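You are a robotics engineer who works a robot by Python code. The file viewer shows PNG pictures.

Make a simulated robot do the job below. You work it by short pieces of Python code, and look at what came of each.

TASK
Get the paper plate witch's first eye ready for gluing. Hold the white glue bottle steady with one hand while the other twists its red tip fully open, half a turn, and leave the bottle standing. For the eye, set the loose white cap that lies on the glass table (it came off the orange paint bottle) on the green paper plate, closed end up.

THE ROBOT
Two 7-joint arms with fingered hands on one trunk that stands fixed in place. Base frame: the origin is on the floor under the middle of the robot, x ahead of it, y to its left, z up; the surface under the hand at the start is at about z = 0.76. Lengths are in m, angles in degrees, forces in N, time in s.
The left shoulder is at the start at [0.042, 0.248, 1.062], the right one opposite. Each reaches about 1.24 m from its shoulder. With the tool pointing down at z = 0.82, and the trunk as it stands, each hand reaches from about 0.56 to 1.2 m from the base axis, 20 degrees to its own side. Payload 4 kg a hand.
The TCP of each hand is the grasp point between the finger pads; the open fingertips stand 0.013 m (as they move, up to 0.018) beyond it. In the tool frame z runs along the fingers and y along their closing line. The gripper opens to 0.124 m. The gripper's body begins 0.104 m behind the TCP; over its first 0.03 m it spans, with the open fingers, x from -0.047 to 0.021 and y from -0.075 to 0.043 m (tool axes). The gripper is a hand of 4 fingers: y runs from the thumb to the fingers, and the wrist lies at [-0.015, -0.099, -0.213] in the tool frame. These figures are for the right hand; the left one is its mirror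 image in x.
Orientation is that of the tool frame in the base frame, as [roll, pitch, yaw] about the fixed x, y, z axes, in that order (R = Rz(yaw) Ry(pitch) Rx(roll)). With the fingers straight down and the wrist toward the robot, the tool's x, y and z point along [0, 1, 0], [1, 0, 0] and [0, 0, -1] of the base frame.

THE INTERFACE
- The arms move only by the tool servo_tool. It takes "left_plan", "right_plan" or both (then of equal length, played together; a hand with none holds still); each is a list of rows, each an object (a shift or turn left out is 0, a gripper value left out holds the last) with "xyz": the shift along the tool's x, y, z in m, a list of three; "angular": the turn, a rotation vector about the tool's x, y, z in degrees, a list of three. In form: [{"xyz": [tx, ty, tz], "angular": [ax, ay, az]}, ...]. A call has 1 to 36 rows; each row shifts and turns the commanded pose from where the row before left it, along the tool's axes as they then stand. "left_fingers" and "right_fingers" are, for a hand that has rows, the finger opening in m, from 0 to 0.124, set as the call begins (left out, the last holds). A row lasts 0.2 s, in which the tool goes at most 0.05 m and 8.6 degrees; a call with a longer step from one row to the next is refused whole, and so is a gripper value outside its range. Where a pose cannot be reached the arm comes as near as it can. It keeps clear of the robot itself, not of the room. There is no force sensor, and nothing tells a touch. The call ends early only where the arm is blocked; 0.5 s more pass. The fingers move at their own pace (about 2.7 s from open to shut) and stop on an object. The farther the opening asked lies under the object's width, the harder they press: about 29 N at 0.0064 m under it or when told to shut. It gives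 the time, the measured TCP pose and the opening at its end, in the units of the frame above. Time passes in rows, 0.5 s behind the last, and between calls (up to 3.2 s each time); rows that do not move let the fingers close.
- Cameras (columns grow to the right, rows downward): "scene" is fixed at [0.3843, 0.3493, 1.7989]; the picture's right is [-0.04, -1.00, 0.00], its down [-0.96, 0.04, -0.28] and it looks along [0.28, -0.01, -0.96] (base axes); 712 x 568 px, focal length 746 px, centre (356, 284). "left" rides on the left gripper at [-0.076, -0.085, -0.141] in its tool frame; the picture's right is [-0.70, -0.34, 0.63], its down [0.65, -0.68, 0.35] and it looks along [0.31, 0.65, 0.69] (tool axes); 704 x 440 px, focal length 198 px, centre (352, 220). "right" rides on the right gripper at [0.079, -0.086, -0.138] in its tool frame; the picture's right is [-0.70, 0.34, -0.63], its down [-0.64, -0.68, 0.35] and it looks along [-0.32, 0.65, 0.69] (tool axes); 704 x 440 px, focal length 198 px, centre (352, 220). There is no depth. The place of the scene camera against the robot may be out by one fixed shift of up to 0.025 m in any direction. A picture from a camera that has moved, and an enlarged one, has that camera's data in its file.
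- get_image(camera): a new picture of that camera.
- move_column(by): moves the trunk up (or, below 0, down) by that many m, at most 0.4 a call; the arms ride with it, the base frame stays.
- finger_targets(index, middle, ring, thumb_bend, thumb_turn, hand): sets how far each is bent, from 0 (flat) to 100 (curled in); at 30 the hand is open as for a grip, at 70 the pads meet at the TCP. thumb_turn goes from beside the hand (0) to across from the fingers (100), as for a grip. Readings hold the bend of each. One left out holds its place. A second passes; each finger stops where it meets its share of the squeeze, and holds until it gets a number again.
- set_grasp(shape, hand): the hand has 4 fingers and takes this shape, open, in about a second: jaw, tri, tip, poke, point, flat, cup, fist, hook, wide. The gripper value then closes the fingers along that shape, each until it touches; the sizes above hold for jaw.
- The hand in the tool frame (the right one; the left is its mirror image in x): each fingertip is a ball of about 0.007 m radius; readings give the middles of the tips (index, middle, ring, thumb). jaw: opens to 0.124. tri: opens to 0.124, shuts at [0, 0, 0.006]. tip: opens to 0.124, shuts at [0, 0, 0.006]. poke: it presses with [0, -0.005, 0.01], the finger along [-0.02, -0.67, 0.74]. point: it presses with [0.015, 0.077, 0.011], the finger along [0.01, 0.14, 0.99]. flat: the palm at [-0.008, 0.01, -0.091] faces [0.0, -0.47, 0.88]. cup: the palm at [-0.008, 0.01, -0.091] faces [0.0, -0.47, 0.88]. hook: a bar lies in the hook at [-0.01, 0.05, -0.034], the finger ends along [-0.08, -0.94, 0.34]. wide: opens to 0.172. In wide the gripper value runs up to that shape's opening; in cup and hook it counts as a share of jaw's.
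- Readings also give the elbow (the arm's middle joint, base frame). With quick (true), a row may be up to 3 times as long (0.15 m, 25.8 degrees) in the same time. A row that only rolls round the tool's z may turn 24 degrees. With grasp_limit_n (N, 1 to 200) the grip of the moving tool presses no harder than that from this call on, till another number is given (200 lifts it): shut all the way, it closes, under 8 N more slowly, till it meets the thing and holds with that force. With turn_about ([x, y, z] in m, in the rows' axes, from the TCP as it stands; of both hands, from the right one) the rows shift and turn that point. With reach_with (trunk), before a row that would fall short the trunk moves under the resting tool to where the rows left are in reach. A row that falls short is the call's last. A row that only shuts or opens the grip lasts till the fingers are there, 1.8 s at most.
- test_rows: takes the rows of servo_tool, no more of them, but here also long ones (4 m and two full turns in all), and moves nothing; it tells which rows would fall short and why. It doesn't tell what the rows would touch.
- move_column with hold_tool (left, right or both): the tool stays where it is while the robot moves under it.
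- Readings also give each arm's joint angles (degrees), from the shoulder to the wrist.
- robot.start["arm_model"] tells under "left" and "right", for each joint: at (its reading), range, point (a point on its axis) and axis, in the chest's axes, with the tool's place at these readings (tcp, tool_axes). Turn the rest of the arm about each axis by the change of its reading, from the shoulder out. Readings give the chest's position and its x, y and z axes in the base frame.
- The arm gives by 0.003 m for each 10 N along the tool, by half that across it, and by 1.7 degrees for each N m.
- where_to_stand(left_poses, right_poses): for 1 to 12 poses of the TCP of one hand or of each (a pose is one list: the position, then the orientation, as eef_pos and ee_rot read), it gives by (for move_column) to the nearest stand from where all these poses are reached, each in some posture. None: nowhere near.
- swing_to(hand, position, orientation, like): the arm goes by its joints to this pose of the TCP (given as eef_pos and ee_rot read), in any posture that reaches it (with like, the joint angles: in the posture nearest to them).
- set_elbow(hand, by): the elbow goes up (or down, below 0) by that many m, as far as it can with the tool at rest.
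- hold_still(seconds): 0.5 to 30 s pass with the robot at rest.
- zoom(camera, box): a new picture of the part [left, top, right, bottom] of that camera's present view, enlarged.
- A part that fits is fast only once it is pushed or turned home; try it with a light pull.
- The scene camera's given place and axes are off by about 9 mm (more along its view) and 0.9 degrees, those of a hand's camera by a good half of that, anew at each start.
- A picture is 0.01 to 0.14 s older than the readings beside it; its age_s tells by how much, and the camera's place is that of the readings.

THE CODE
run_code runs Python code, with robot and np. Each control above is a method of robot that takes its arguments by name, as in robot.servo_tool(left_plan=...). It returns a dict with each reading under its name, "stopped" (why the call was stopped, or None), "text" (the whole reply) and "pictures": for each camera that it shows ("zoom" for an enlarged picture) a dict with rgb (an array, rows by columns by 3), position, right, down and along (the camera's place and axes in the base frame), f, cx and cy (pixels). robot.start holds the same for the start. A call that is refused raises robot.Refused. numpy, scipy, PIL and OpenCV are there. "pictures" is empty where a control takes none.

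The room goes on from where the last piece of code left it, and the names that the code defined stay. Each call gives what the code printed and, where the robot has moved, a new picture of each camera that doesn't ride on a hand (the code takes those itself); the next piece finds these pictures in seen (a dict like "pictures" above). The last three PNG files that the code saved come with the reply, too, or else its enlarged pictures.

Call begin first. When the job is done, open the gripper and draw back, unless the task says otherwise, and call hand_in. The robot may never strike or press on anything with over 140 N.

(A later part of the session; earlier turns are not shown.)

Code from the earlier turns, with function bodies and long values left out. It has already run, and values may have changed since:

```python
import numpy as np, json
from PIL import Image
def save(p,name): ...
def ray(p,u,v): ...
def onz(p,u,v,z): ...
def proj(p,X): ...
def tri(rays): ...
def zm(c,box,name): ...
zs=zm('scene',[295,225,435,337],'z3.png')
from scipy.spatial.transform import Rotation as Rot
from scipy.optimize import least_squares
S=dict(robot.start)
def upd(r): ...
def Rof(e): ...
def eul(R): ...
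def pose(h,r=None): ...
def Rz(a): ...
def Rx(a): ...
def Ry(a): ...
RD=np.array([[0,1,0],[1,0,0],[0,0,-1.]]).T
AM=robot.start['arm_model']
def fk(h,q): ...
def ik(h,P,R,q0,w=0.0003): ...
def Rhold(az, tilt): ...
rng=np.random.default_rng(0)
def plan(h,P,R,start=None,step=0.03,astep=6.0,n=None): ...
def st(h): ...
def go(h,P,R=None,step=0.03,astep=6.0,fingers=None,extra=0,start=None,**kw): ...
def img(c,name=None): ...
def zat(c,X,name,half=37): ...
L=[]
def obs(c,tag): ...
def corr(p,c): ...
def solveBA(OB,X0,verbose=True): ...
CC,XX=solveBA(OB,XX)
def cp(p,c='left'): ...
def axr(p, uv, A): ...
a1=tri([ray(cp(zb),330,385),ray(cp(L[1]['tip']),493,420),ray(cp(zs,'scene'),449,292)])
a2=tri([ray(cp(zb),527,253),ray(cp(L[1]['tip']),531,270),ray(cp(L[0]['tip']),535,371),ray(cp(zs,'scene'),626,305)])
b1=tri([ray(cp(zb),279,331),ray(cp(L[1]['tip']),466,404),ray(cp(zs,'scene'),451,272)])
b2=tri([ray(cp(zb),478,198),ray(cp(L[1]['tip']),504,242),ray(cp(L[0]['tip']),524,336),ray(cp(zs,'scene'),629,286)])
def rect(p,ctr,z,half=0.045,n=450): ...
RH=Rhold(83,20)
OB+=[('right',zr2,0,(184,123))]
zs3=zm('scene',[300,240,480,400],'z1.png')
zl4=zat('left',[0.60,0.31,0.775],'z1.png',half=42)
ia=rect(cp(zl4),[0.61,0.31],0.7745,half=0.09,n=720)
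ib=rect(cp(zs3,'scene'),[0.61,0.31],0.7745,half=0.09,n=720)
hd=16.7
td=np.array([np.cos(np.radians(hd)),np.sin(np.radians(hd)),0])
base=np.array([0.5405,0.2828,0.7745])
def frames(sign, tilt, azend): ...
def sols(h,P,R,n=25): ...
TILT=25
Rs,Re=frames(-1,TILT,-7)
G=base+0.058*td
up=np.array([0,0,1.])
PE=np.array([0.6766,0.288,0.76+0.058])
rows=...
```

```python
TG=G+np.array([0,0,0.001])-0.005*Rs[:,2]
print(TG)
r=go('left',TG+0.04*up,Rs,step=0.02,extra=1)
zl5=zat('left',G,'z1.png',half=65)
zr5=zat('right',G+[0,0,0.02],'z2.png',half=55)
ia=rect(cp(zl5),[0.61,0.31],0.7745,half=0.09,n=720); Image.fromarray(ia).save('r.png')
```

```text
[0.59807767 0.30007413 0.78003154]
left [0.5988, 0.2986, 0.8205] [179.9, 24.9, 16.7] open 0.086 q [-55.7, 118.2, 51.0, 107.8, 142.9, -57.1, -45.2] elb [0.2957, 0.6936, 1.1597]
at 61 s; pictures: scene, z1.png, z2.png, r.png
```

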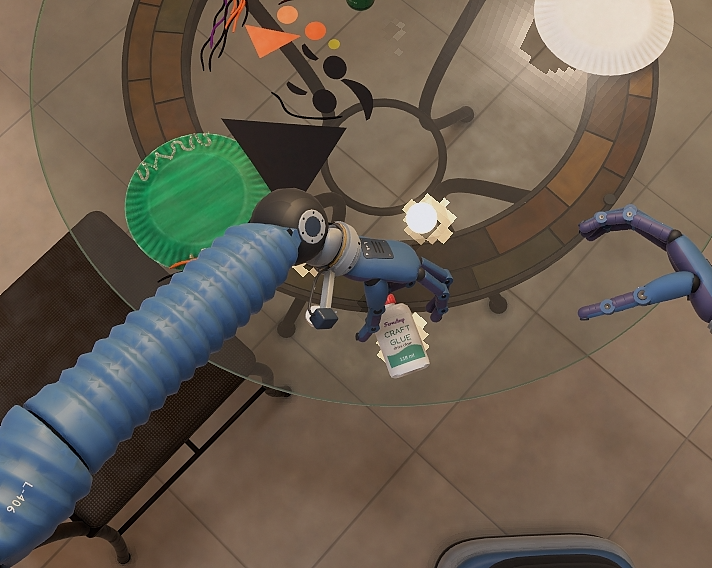

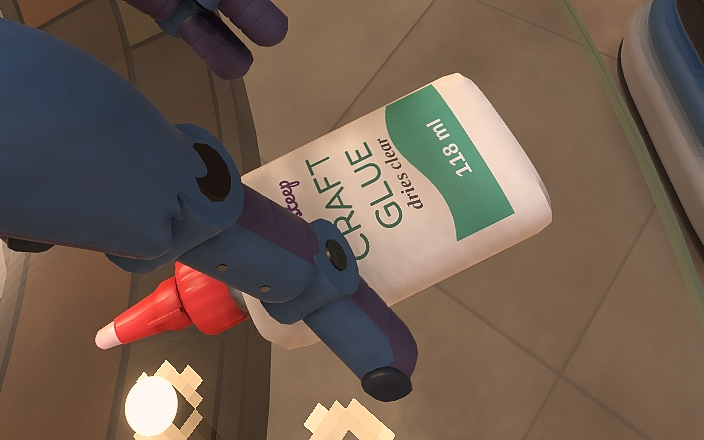

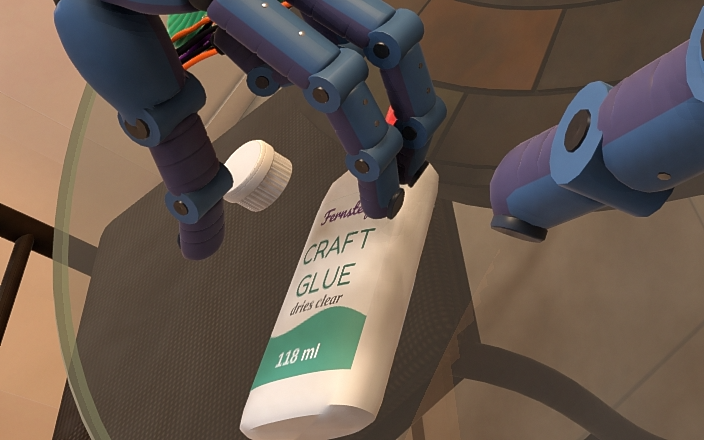

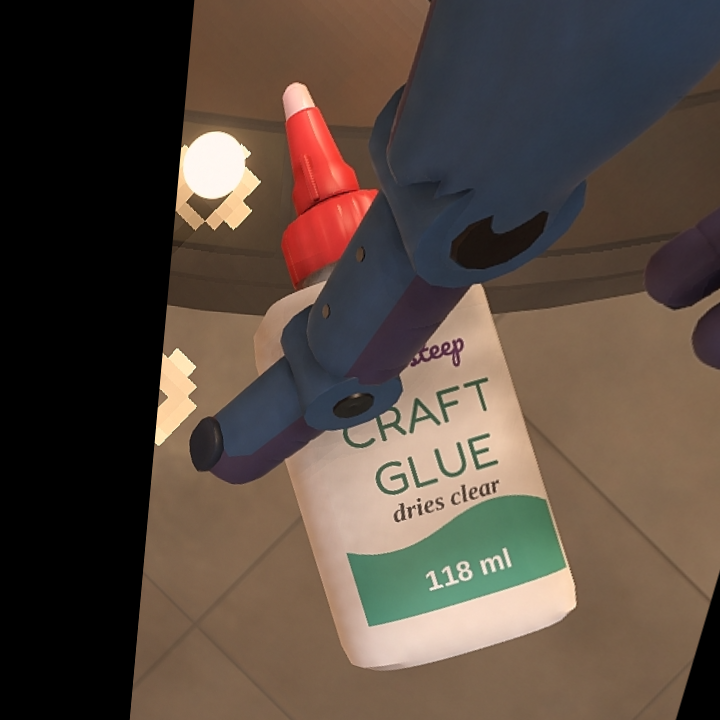

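```python
r=go('left',TG+0.012*up,Rs,step=0.01,extra=1)
r=go('left',TG,Rs,step=0.005,extra=1)
zl5=zat('left',G,'z1.png',half=65)
zr5=zat('right',G+[0,0,0.01],'z2.png',half=50)
print(S['left_fingertips'])
```

```text
left [0.5986, 0.3004, 0.7915] [179.9, 24.9, 16.7] open 0.086 q [-58.0, 118.6, 50.5, 107.2, 142.5, -55.3, -47.0] elb [0.301, 0.6924, 1.152]
left [0.5983, 0.2992, 0.7813] [179.9, 24.9, 16.7] open 0.086 q [-58.8, 118.7, 50.2, 107.2, 142.3, -54.5, -47.6] elb [0.3041, 0.6884, 1.1497]
[[-0.0092, 0.0493, 0.0052], [0.009, 0.0484, 0.0047], [0.0245, -0.0102, -0.0671], [-0.0005, -0.0494, 0.0038]]
at 63 s; pictures: scene, z1.png, z2.png
```

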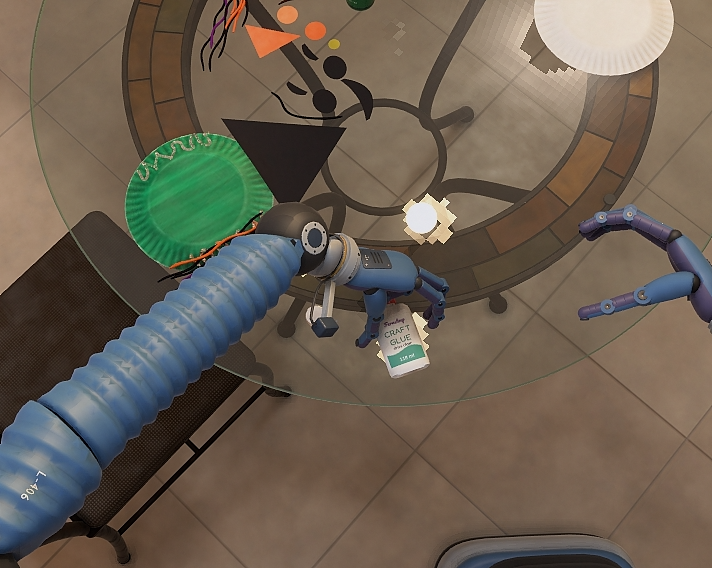

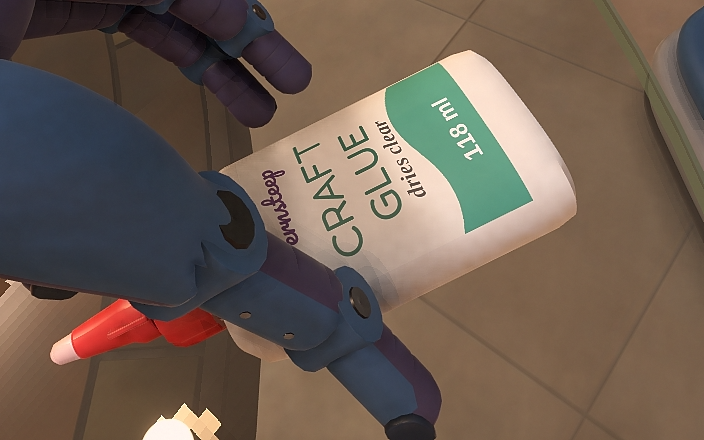

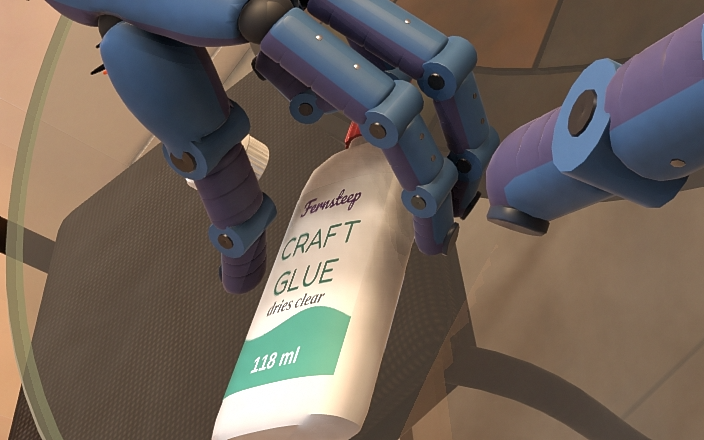

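```python
r=go('left',pose('left')[0]+[0,0.0005,-0.002],pose('left')[1],extra=1)
r=upd(robot.servo_tool(left_plan=[{}],left_fingers=0.065))
r=upd(robot.servo_tool(left_plan=[{},{},{},{},{}],left_fingers=0.0,grasp_limit_n=14)); print(r['text'])
zl5=zat('left',G,'z1.png',half=65)
zr5=zat('right',G+[0,0,0.01],'z2.png',half=50)
```

```text
left [0.5979, 0.3008, 0.7785] [179.9, 24.9, 16.7] open 0.086 q [-59.0, 118.7, 50.2, 107.1, 142.3, -54.5, -47.8] elb [0.3009, 0.692, 1.1468]
clock: 66.6
left_eef_pos: [0.5985, 0.3009, 0.7794]
left_ee_rot: [179.9, 24.9, 16.7]
left_opening: 0.0532
left_shape: tri
left_bend: [52.0, 52.0, 100.0, 53.0, 100.0]
left_fingertips: [[-0.0095, 0.034, 0.0051], [0.0093, 0.0337, 0.0045], [0.0239, -0.0071, -0.0792], [-0.0004, -0.0337, 0.0069]]
left_joint angles: [-58.9, 118.7, 50.2, 107.1, 142.3, -54.5, -47.7]
left_elbow: [0.3033, 0.6896, 1.1493]
right_eef_pos: [0.6295, 0.069, 0.9213]
right_ee_rot: [-179.9, -70.4, 82.9]
right_opening: 0.0903
right_shape: jaw
right_bend: [41.0, 41.0, 41.0, 41.0, 99.0]
right_fingertips: [[0.0083, 0.0524, 0.0053], [-0.0097, 0.052, 0.0047], [-0.0254, 0.0533, -0.0002], [-0.0004, -0.0533, 0.0068]]
right_joint angles: [79.2, 45.7, -79.8, 130.9, 16.5, -44.1, 142.0]
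right_elbow: [0.4078, -0.5947, 0.9437]
left joints allow a turn about the tool's z of: [140.0, -210.0]
trunk travel left (down, up): [-0.225, 0.253]
chest position: [0.0066, 0.001, 1.0698]
chest axes: [[0.9881, -0.0002, -0.154], [0.0, 1.0, -0.0013], [0.154, 0.0013, 0.9881]]
at 67 s; pictures: scene, z1.png, z2.png
```

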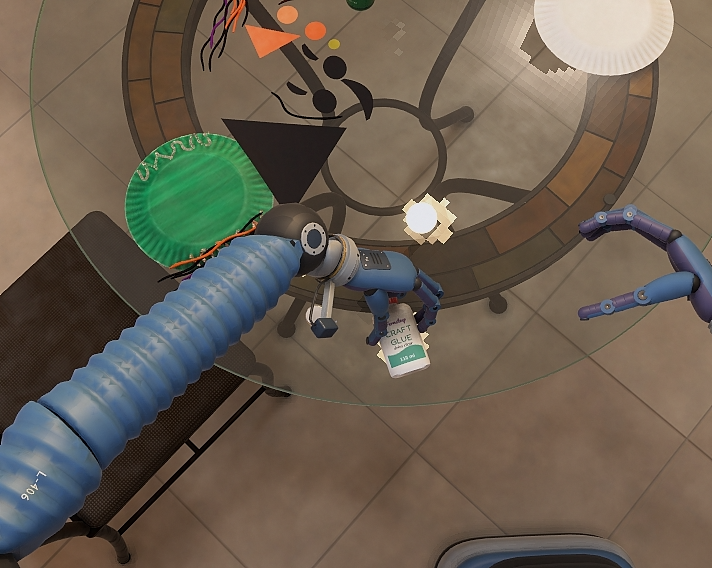

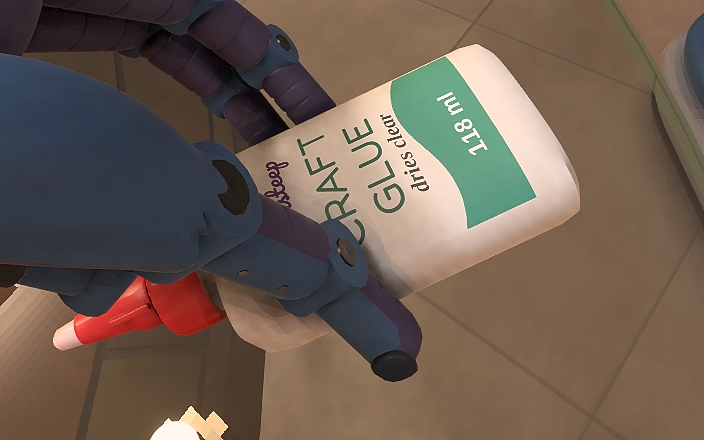

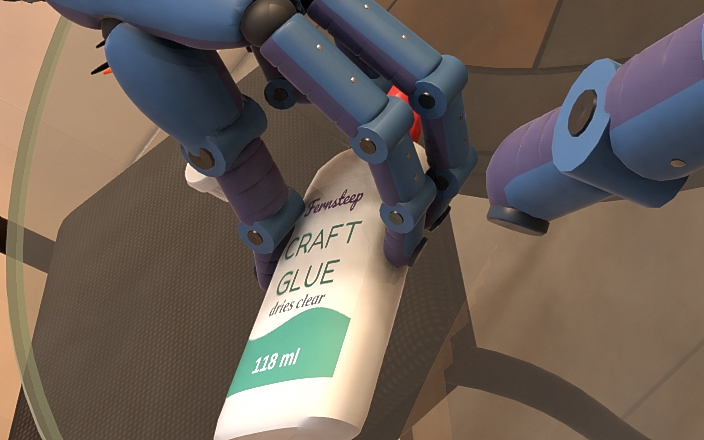

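```python
Pg,Rg=pose('left'); ref=zl5
def inhand(name='z1.png'):
    return zm('left',[270,195,478,325],name)
ih0=inhand('z0.png')
r=go('left',Pg+0.02*up,Rg,step=0.005,extra=2)
ih1=inhand('z1.png')
zr5=zat('right',G+[0,0,0.02],'z2.png',half=50)
```

```text
left [0.5977, 0.3015, 0.7986] [179.9, 24.9, 16.7] open 0.053 q [-57.3, 118.4, 50.4, 107.6, 142.5, -55.6, -46.5] elb [0.2986, 0.692, 1.1549]
at 68 s; pictures: scene, z0.png, z1.png, z2.png
```

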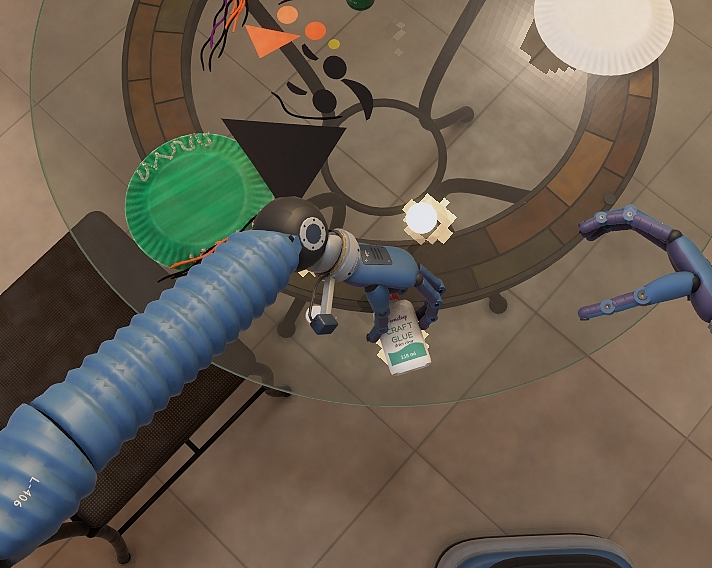

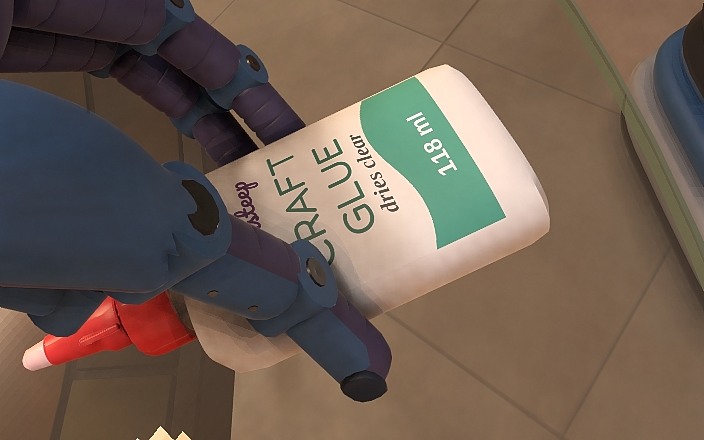

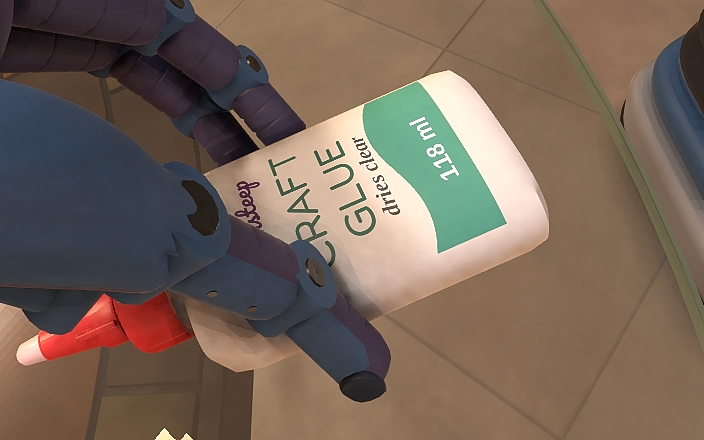

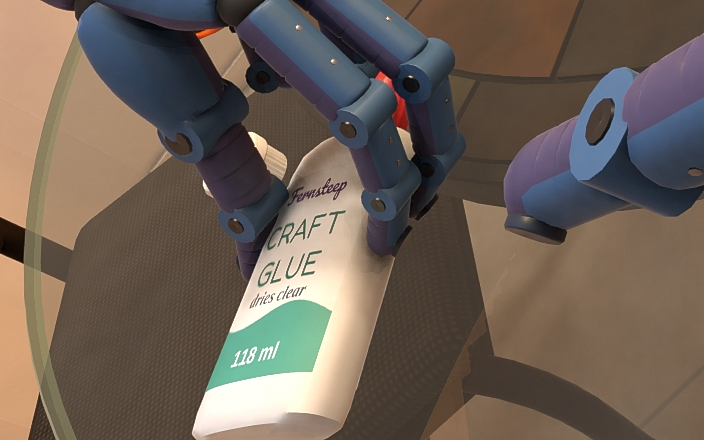

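```python
r=go('left',Pg+[0.02,0,0.075],Rg,step=0.015)
r=go('left',PE+0.045*up,Re,step=0.015,astep=4.0,extra=2)
ih2=inhand('z1.png')
zr6=zat('right',PE+0.055*up,'z2.png',half=70)
zs6=zm('scene',[330,190,480,320],'z3.png')
```

```text
left [0.6188, 0.2994, 0.8539] [179.9, 24.9, 16.7] open 0.0532 q [-53.9, 119.7, 52.1, 105.2, 144.7, -59.8, -44.5] elb [0.3031, 0.6864, 1.175]
left [0.6735, 0.2876, 0.8632] [179.8, -65.0, -7.0] open 0.0535 q [-63.3, 102.2, 58.0, 129.8, 46.7, -7.7, -36.4] elb [0.1803, 0.7503, 1.0854]
at 75 s; pictures: scene, z1.png, z2.png, z3.png
```

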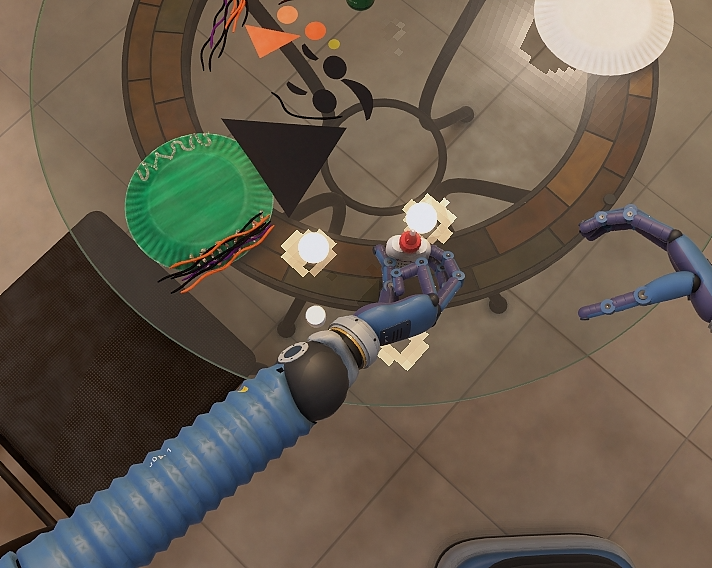

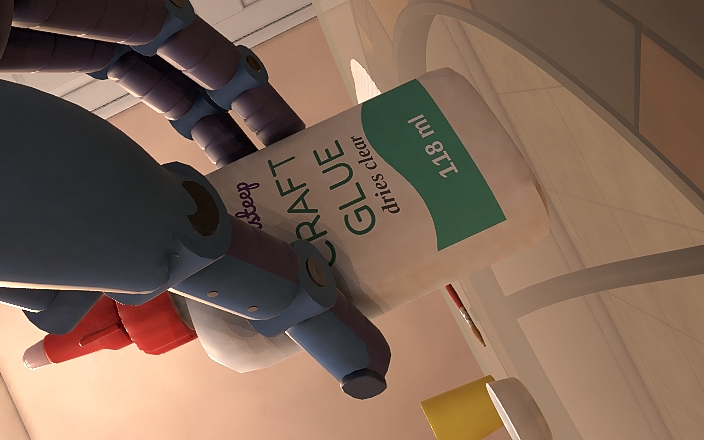

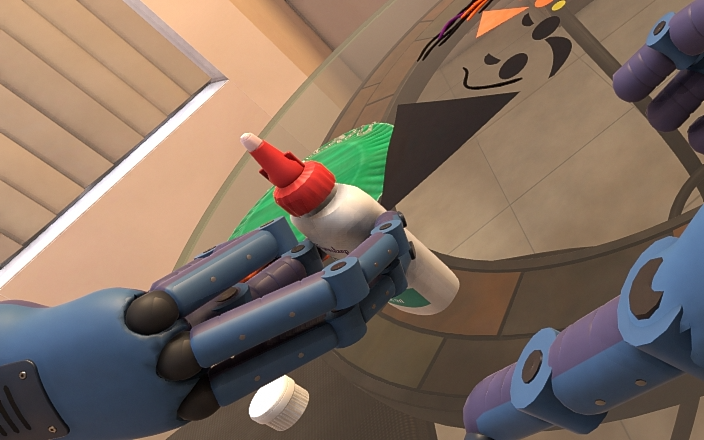

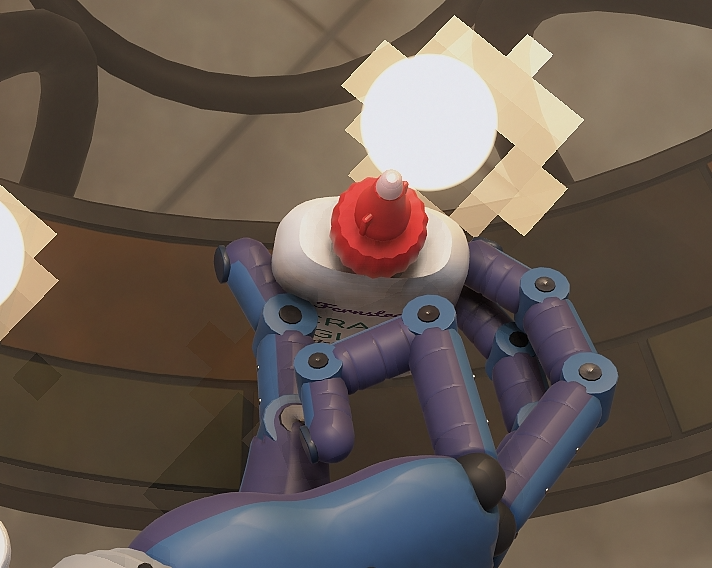

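```python
CC,XX=solveBA(OB,XX,verbose=False); print(XX)
T=tri([ray(cp(ih2),24,361),ray(cp(zr6,'right'),244,137),ray(cp(zs6,'scene'),390,177)]); print(T)
# label corners -> pose by the left camera alone
lab0=[a1[0],a2[0],b1[0],b2[0],XX[0]]
def fitpose(p,uvs,pts,ctr,x0=None):
    def f(x):
        Rr=Rot.from_rotvec(x[3:]).as_matrix()
        return np.concatenate([proj(p,Rr@(X-ctr)+x[:3])-uv for X,uv in zip(pts,uvs)])
    s=least_squares(f,x0,x_scale=[.01]*3+[.1]*3); return s.x,np.round(s.fun,1)
b0=np.array([XX[0][0],XX[0][1],0.76])
x,e=fitpose(cp(ih2),[(506,221),(416,79),(439,251),(361,104),(24,361)],lab0,b0,np.r_[b0+[0,0,0.04],0,0,0]); print(x[:3],np.degrees(x[3:]),e)
Pn,Rn=pose('left')
print(robot.test_rows(left_plan=plan('left',Pn-0.045*up,Rn,step=0.005))['text'])
```

```text
[[0.6764991  0.28811869 0.90654519]
 [0.623196   0.40995857 0.7824921 ]]
(array([0.68196159, 0.28163314, 0.94623036]), [0.0004, 0.0002, 0.0004])
[0.68522731 0.28269205 0.79903724] [ 0.09412534 -1.98931704 -5.61621496] [-3.  -0.3  1.1 -0.1  0.5  0.3  2.1 -1.  -0.3  1. ]
every row is in reach
left fingertips at the last pose, as now bent (base frame): [[0.673, 0.254, 0.808], [0.68, 0.252, 0.823], [0.616, 0.301, 0.873], [0.687, 0.321, 0.814]]
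at 75 s; pictures: scene
```

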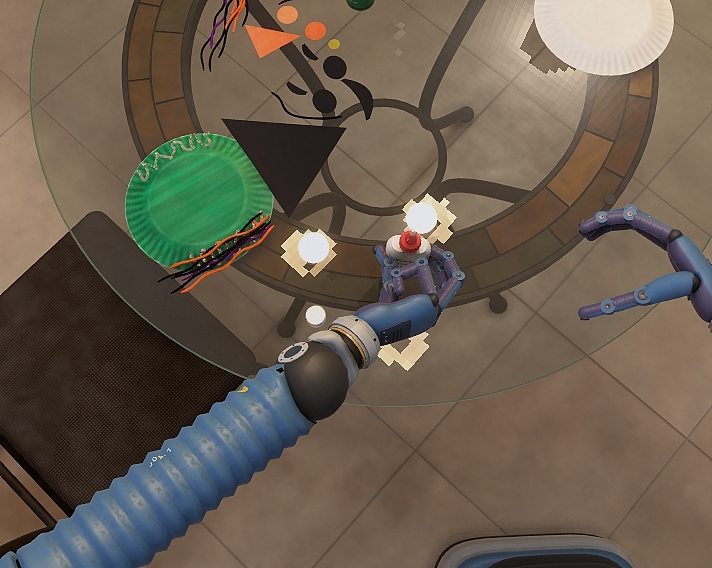

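```python
r=upd(robot.set_elbow(hand='left',by=-0.10)); print(r['stopped']); st('left')
Rn2=Ry(1.0)@Rn
Pdown=Pn+np.array([-0.006,0.006,-0.0397])
r=go('left',Pdown+0.008*up,Rn2,step=0.006,extra=2)
ih3=inhand('z1.png')
zr7=zat('right',PE+0.02*up,'z2.png',half=70)
zs7=zm('scene',[330,190,480,320],'z3.png')
```

```text
None
left [0.6745, 0.2868, 0.8615] [179.8, -65.0, -7.0] open 0.0535 q [-67.5, 101.7, 62.3, 129.7, 50.6, -8.4, -40.7] elb [0.1793, 0.7485, 1.0793]
left [0.6704, 0.2941, 0.8322] [179.5, -63.9, -6.7] open 0.0546 q [-65.1, 101.8, 56.1, 129.2, 39.5, -5.9, -30.8] elb [0.1786, 0.7514, 1.0804]
at 77 s; pictures: scene, z1.png, z2.png, z3.png
```

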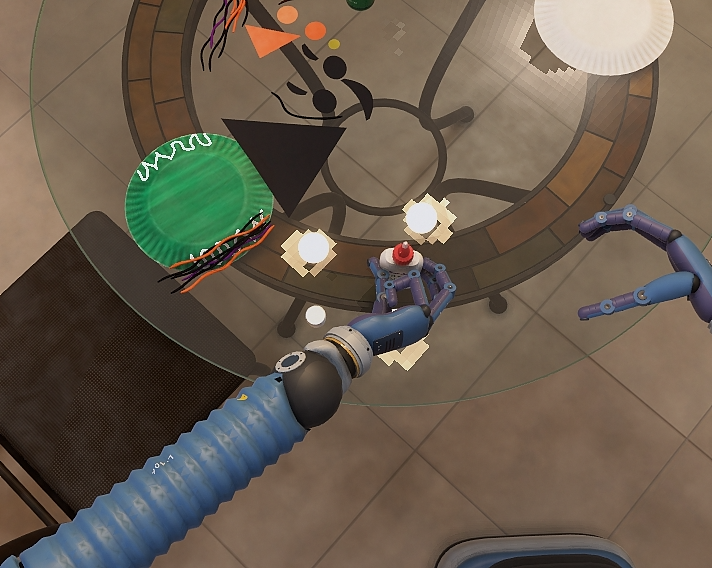

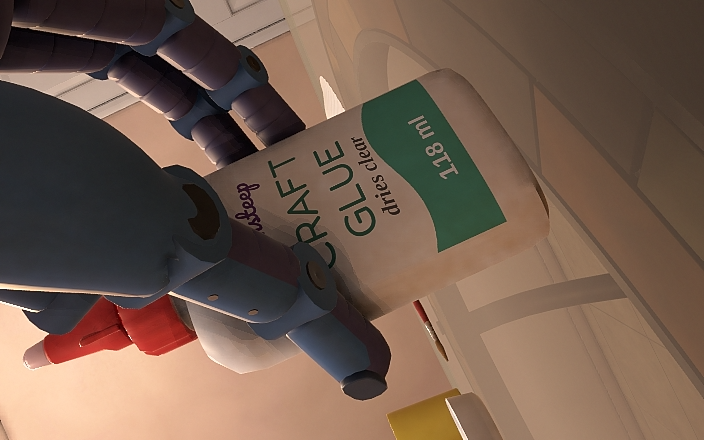

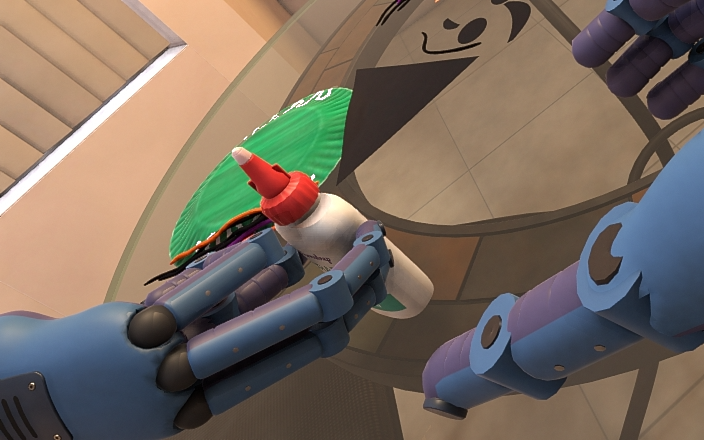

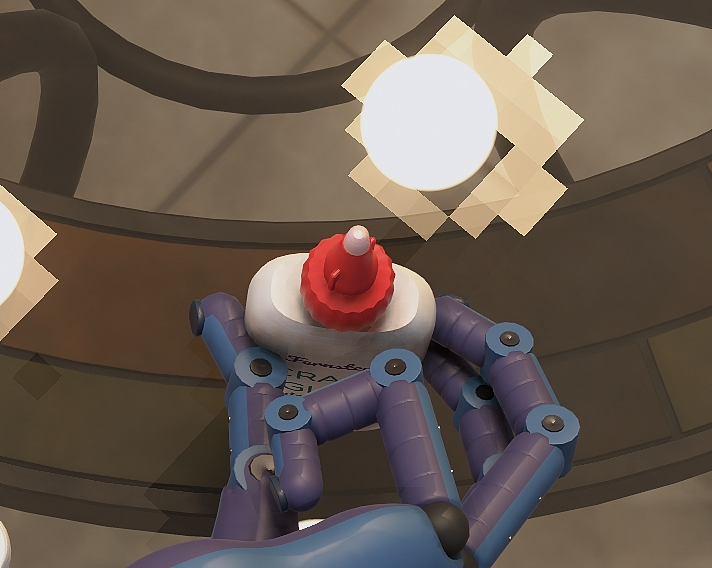

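```python
T=tri([ray(cp(ih3),24,361),ray(cp(zr7,'right'),236,152),ray(cp(zs7,'scene'),359,233)]); print(T)
gap=T[0][2]-XX[0][2]; print(gap)
Pn,Rn=pose('left')
r=go('left',Pn-(gap+0.0005)*up,Rn,step=0.002,extra=2)
ih4=inhand('z1.png')
zr8=zat('right',PE+0.02*up,'z2.png',half=70)
z=zm('scene',[110,100,360,340],'z3.png')
```

```text
(array([0.6767815 , 0.28918403, 0.91563338]), [0.0011, 0.001, 0.0001])
0.009088190489348391
left [0.6677, 0.2935, 0.8232] [179.5, -64.0, -6.7] open 0.0547 q [-65.3, 102.0, 55.7, 129.0, 31.9, -5.4, -23.8] elb [0.1784, 0.7521, 1.0761]
at 79 s; pictures: scene, z1.png, z2.png, z3.png
```

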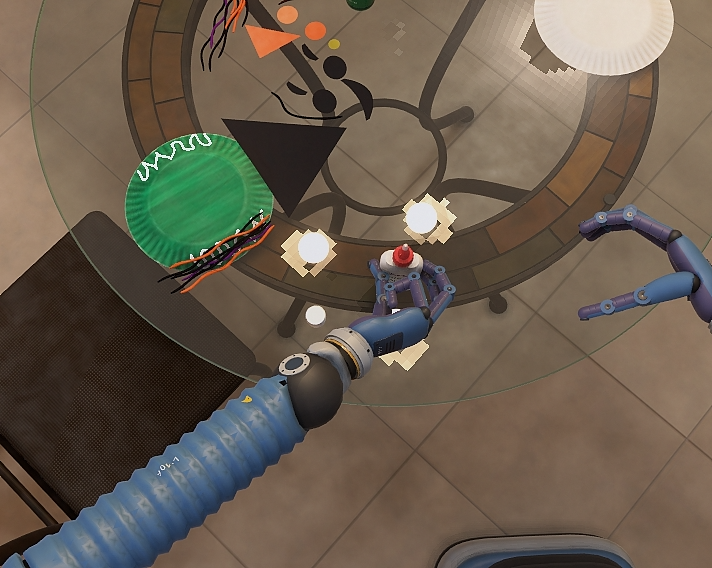

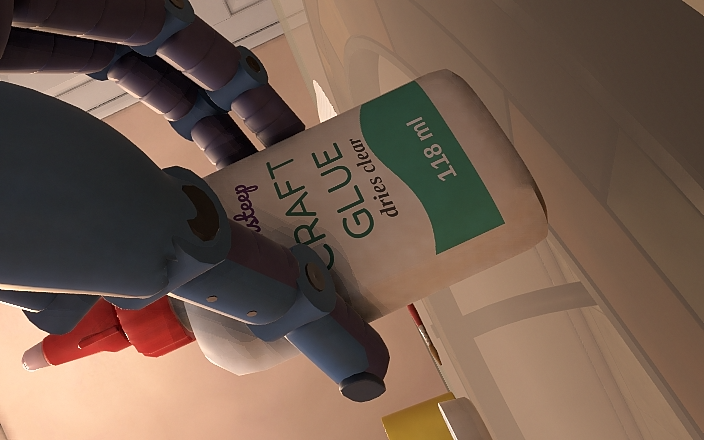

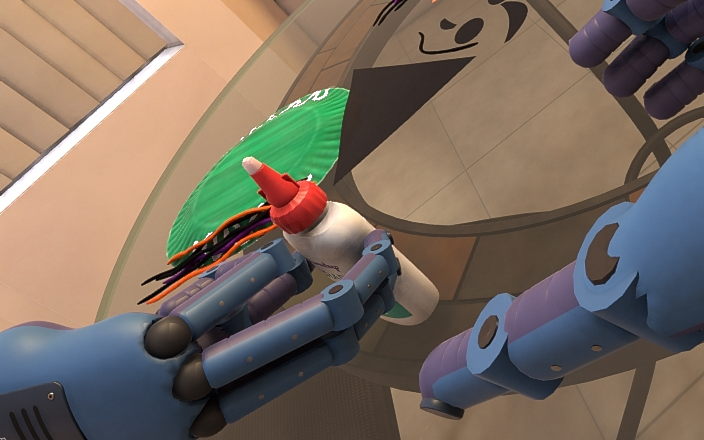

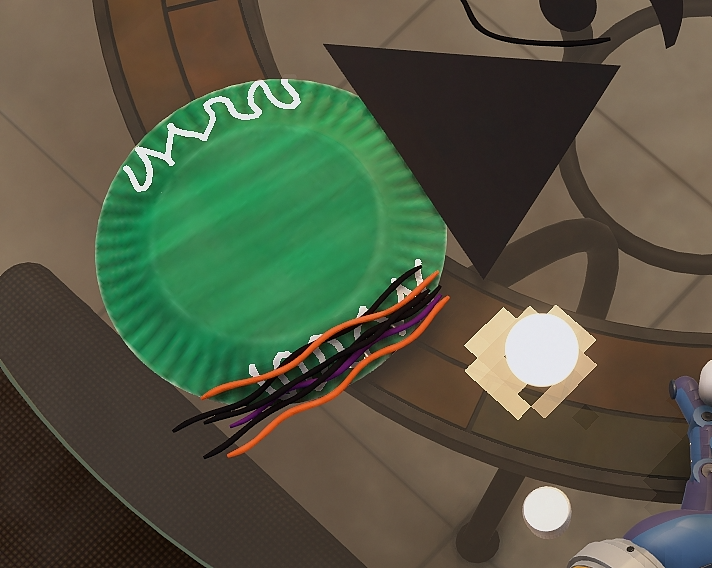

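```python
zs8=zm('scene',[330,190,480,320],'z3.png')
r=upd(robot.servo_tool(left_plan=[{},{}],left_fingers=0.062)); st('left')
ih5=inhand('z0.png')
r=upd(robot.servo_tool(left_plan=[{},{}],left_fingers=0.09)); st('left')
ih5=inhand('z1.png')
zr8=zat('right',PE+0.02*up,'z2.png',half=70)
zs8=zm('scene',[330,190,480,320],'z3.png')
```

```text
left [0.6692, 0.2945, 0.8226] [179.6, -63.9, -6.9] open 0.0621 q [-65.4, 102.0, 55.7, 129.0, 31.9, -5.5, -23.8] elb [0.1784, 0.7521, 1.0761]
left [0.6692, 0.2944, 0.8227] [179.6, -63.9, -6.9] open 0.0902 q [-65.3, 102.1, 55.6, 129.0, 31.9, -5.5, -23.8] elb [0.1821, 0.7478, 1.0787]
at 81 s; pictures: scene, z1.png, z2.png, z3.png
```

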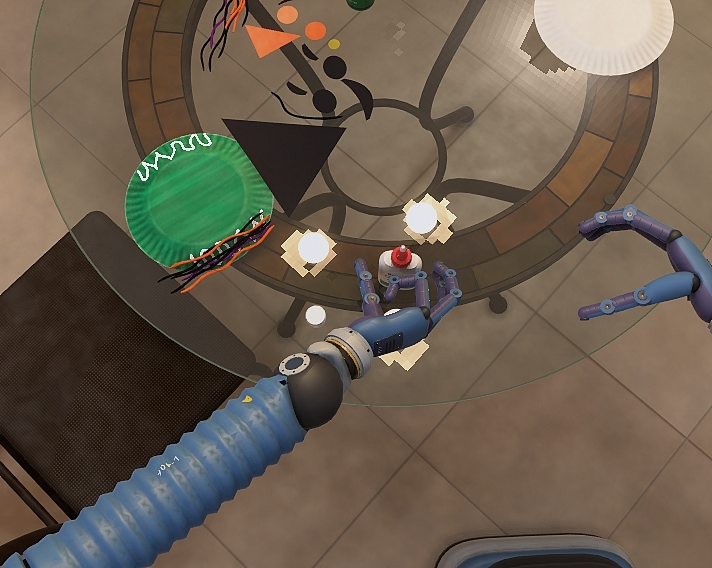

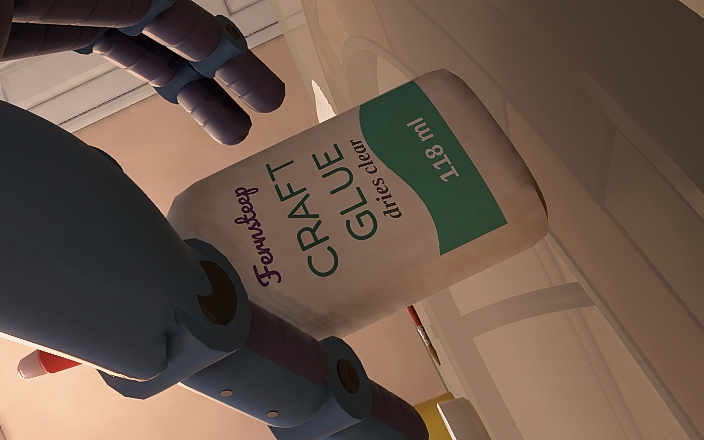

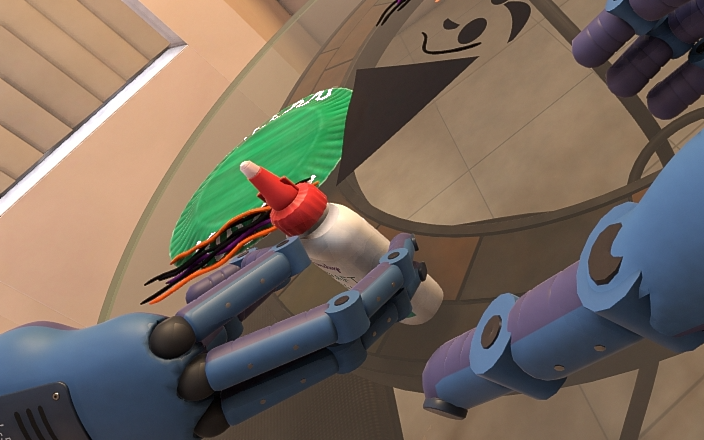

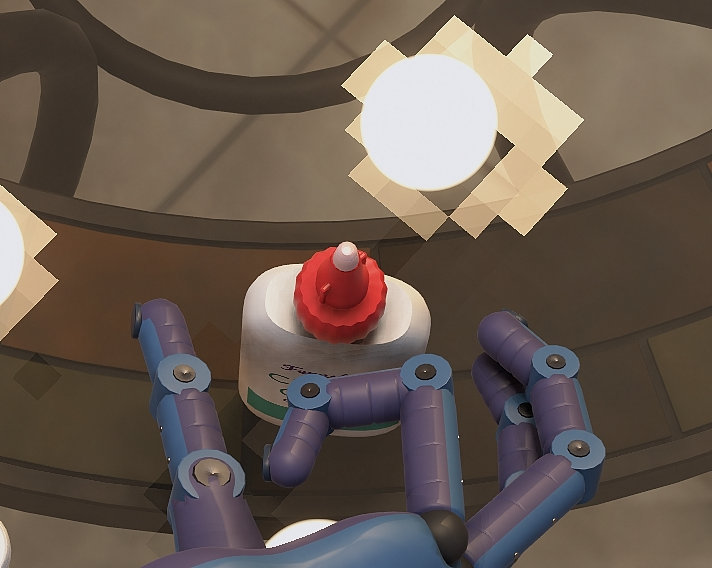

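```python
Pn,Rn=pose('left')
P1=Pn+np.array([-0.045,0.0055,0.035]); P2=np.array([0.60,0.37,0.97]); R2=Rz(-70)@RD
rows=plan('left',P1,Rn,step=0.012)+plan('left',P1+[-0.01,0.02,0.06],Rn,start=(P1,Rn),step=0.02)+plan('left',P2,R2,start=(P1+[-0.01,0.02,0.06],Rn))
print(robot.test_rows(left_plan=rows)['text'])
r=go('left',P1,Rn,step=0.01,extra=1)
pl=img('left')
```

```text
every row is in reach
left fingertips at the last pose, as now bent (base frame): [[0.61, 0.318, 0.965], [0.625, 0.323, 0.965], [0.619, 0.388, 1.037], [0.582, 0.419, 0.963]]
left [0.6239, 0.2986, 0.8567] [179.6, -63.9, -6.9] open 0.0903 q [-40.7, 98.9, 33.1, 135.0, 36.9, -6.4, -26.9] elb [0.1371, 0.7616, 1.1037]
at 83 s; pictures: scene, left.png
```

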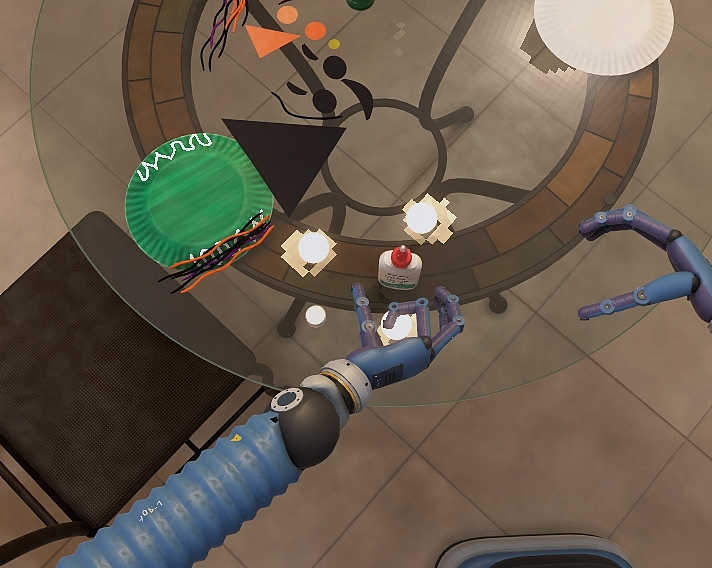

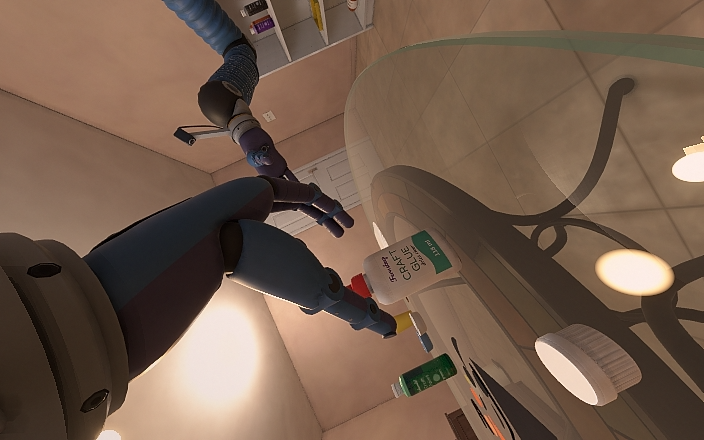

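```python
zc_low=zat('left',[0.623,0.41,0.772],'z0.png',half=60)
r=go('left',P1+[-0.01,0.02,0.06],Rn,step=0.02)
r=go('left',P2,R2,extra=1)
zl9=zat('left',[0.675,0.292,0.865],'z1.png',half=37)
zs9=zm('scene',[355,225,445,297],'z2.png')
zr9=zat('right',[0.675,0.292,0.86],'z3.png',half=40)
print(proj(cp(zc_low),XX[1]))
```

```text
left [0.6143, 0.3203, 0.92] [179.4, -63.9, -6.7] open 0.0903 q [-3.6, 105.9, -0.2, 136.1, 48.5, -0.4, -30.2] elb [0.1087, 0.7491, 1.1937]
left [0.5987, 0.3693, 0.9705] [-180.0, 0.1, 20.2] open 0.0903 q [-6.4, 147.0, -4.8, 116.6, 10.4, 39.9, 86.4] elb [0.1923, 0.5353, 1.4718]
[217.44023738 231.81982942]
at 87 s; pictures: scene, z1.png, z2.png, z3.png
```

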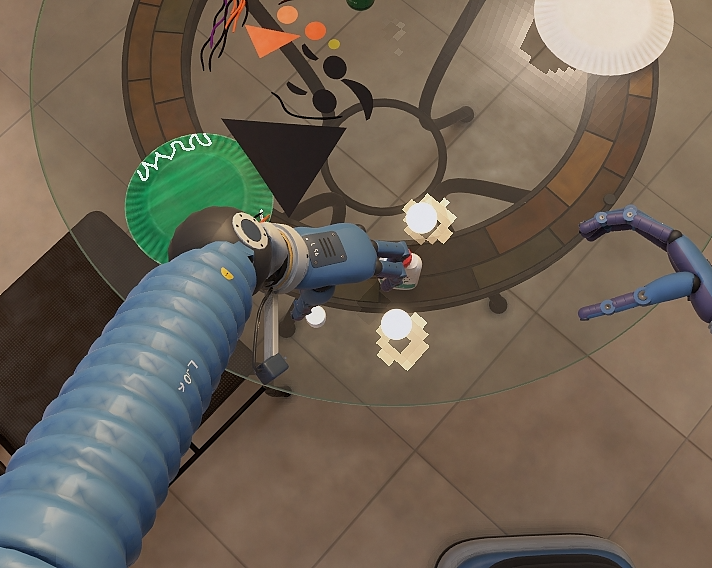

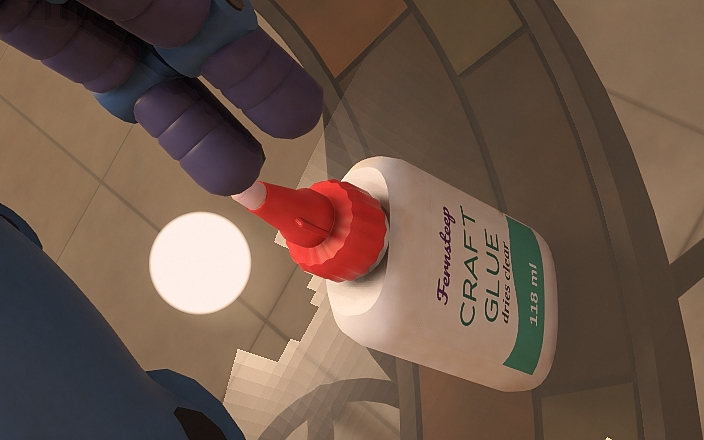

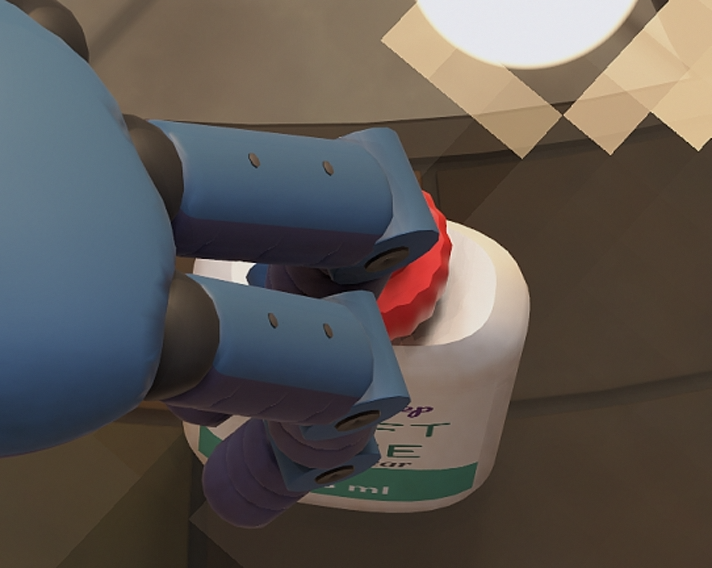

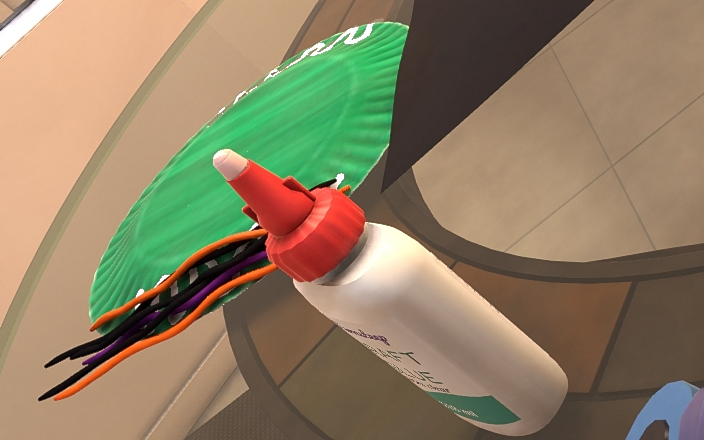

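```python
r=go('left',[0.59,0.42,1.04],R2)
q0=np.array(S['left_joint angles']); Pq=np.array([0.60,0.42,1.04])
qg,e=ik('left',Pq,R2,np.array([-32,108,50,114,120,-55,-25.])); print(qg.round(0),e)
for t in np.linspace(0,1,9):
    p,R,pts=fk('left',q0+(qg-q0)*t); print(round(t,2),p.round(3),pts[3].round(3),pts[5].round(3))
try:
    r=upd(robot.swing_to(hand='left',position=[float(x) for x in Pq],orientation=eul(R2),like=[float(x) for x in qg])); print(r['stopped']); st('left')
except robot.Refused as ex: print('refused',ex)
```

```text
left [0.5911, 0.4205, 1.0397] [-180.0, 0.1, 20.2] open 0.0903 q [1.4, 137.0, -2.0, 111.9, -7.5, 49.9, 102.6] elb [0.1288, 0.6023, 1.4366]
[-30. 105.  53. 110. 129. -69. -40.] 8.741641703200003e-05
0.0 [0.588 0.417 1.044] [0.128 0.601 1.434] [0.568 0.514 1.258]
0.12 [0.669 0.355 1.075] [0.148 0.624 1.405] [0.584 0.492 1.247]
0.25 [0.736 0.335 1.113] [0.165 0.645 1.374] [0.595 0.476 1.239]
0.38 [0.781 0.353 1.133] [0.176 0.665 1.341] [0.602 0.466 1.236]
0.5 [0.798 0.388 1.124] [0.183 0.683 1.307] [0.605 0.462 1.236]
0.62 [0.783 0.418 1.093] [0.185 0.7   1.273] [0.604 0.466 1.238]
0.75 [0.74  0.431 1.058] [0.182 0.716 1.239] [0.6   0.477 1.242]
0.88 [0.675 0.428 1.037] [0.174 0.729 1.206] [0.592 0.495 1.247]
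1.0 [0.6  0.42 1.04] [0.161 0.741 1.174] [0.58  0.518 1.253]
None
left [0.5989, 0.4203, 1.0413] [179.8, 0.0, 20.1] open 0.0903 q [-26.0, 105.4, 49.7, 110.9, 129.7, -68.5, -40.1] elb [0.1555, 0.7441, 1.1824]
at 93 s; pictures: scene
```

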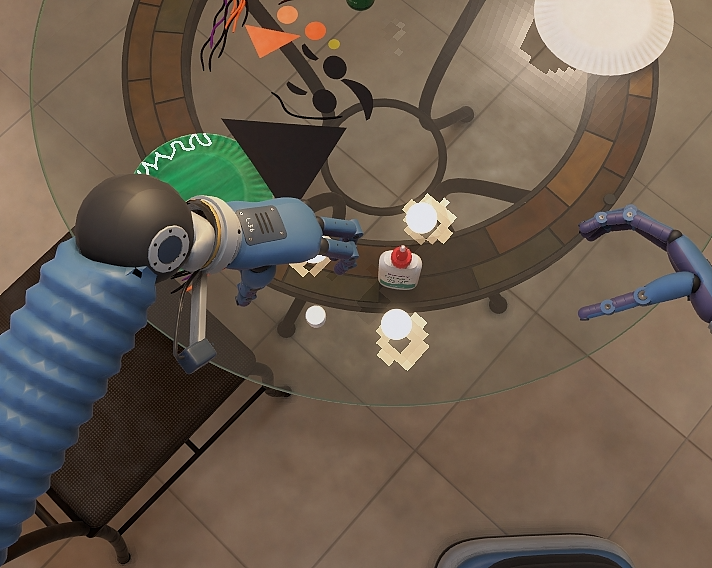

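```python
r=go('left',[0.66,0.39,0.97],Rz(-50)@RD,fingers=0.05,extra=1)
zl10=zat('left',[0.675,0.292,0.865],'z1.png',half=37)
zs10=zm('scene',[355,225,445,297],'z2.png')
ims=[rect(cp(zs,'scene'),XX[0],0.853),rect(cp(zs10,'scene'),XX[0],0.853),rect(cp(L[1]['tip']),XX[0],0.853),rect(cp(zl10),XX[0],0.853)]
Image.fromarray(np.vstack([np.hstack(ims[:2]),np.hstack(ims[2:])])).save('r.png')
```

```text
left [0.6598, 0.3906, 0.97] [180.0, -0.1, 39.7] open 0.0488 q [-31.3, 110.4, 45.2, 112.4, 116.3, -51.3, -18.6] elb [0.1934, 0.7272, 1.2034]
at 94 s; pictures: scene, z1.png, z2.png, r.png
```

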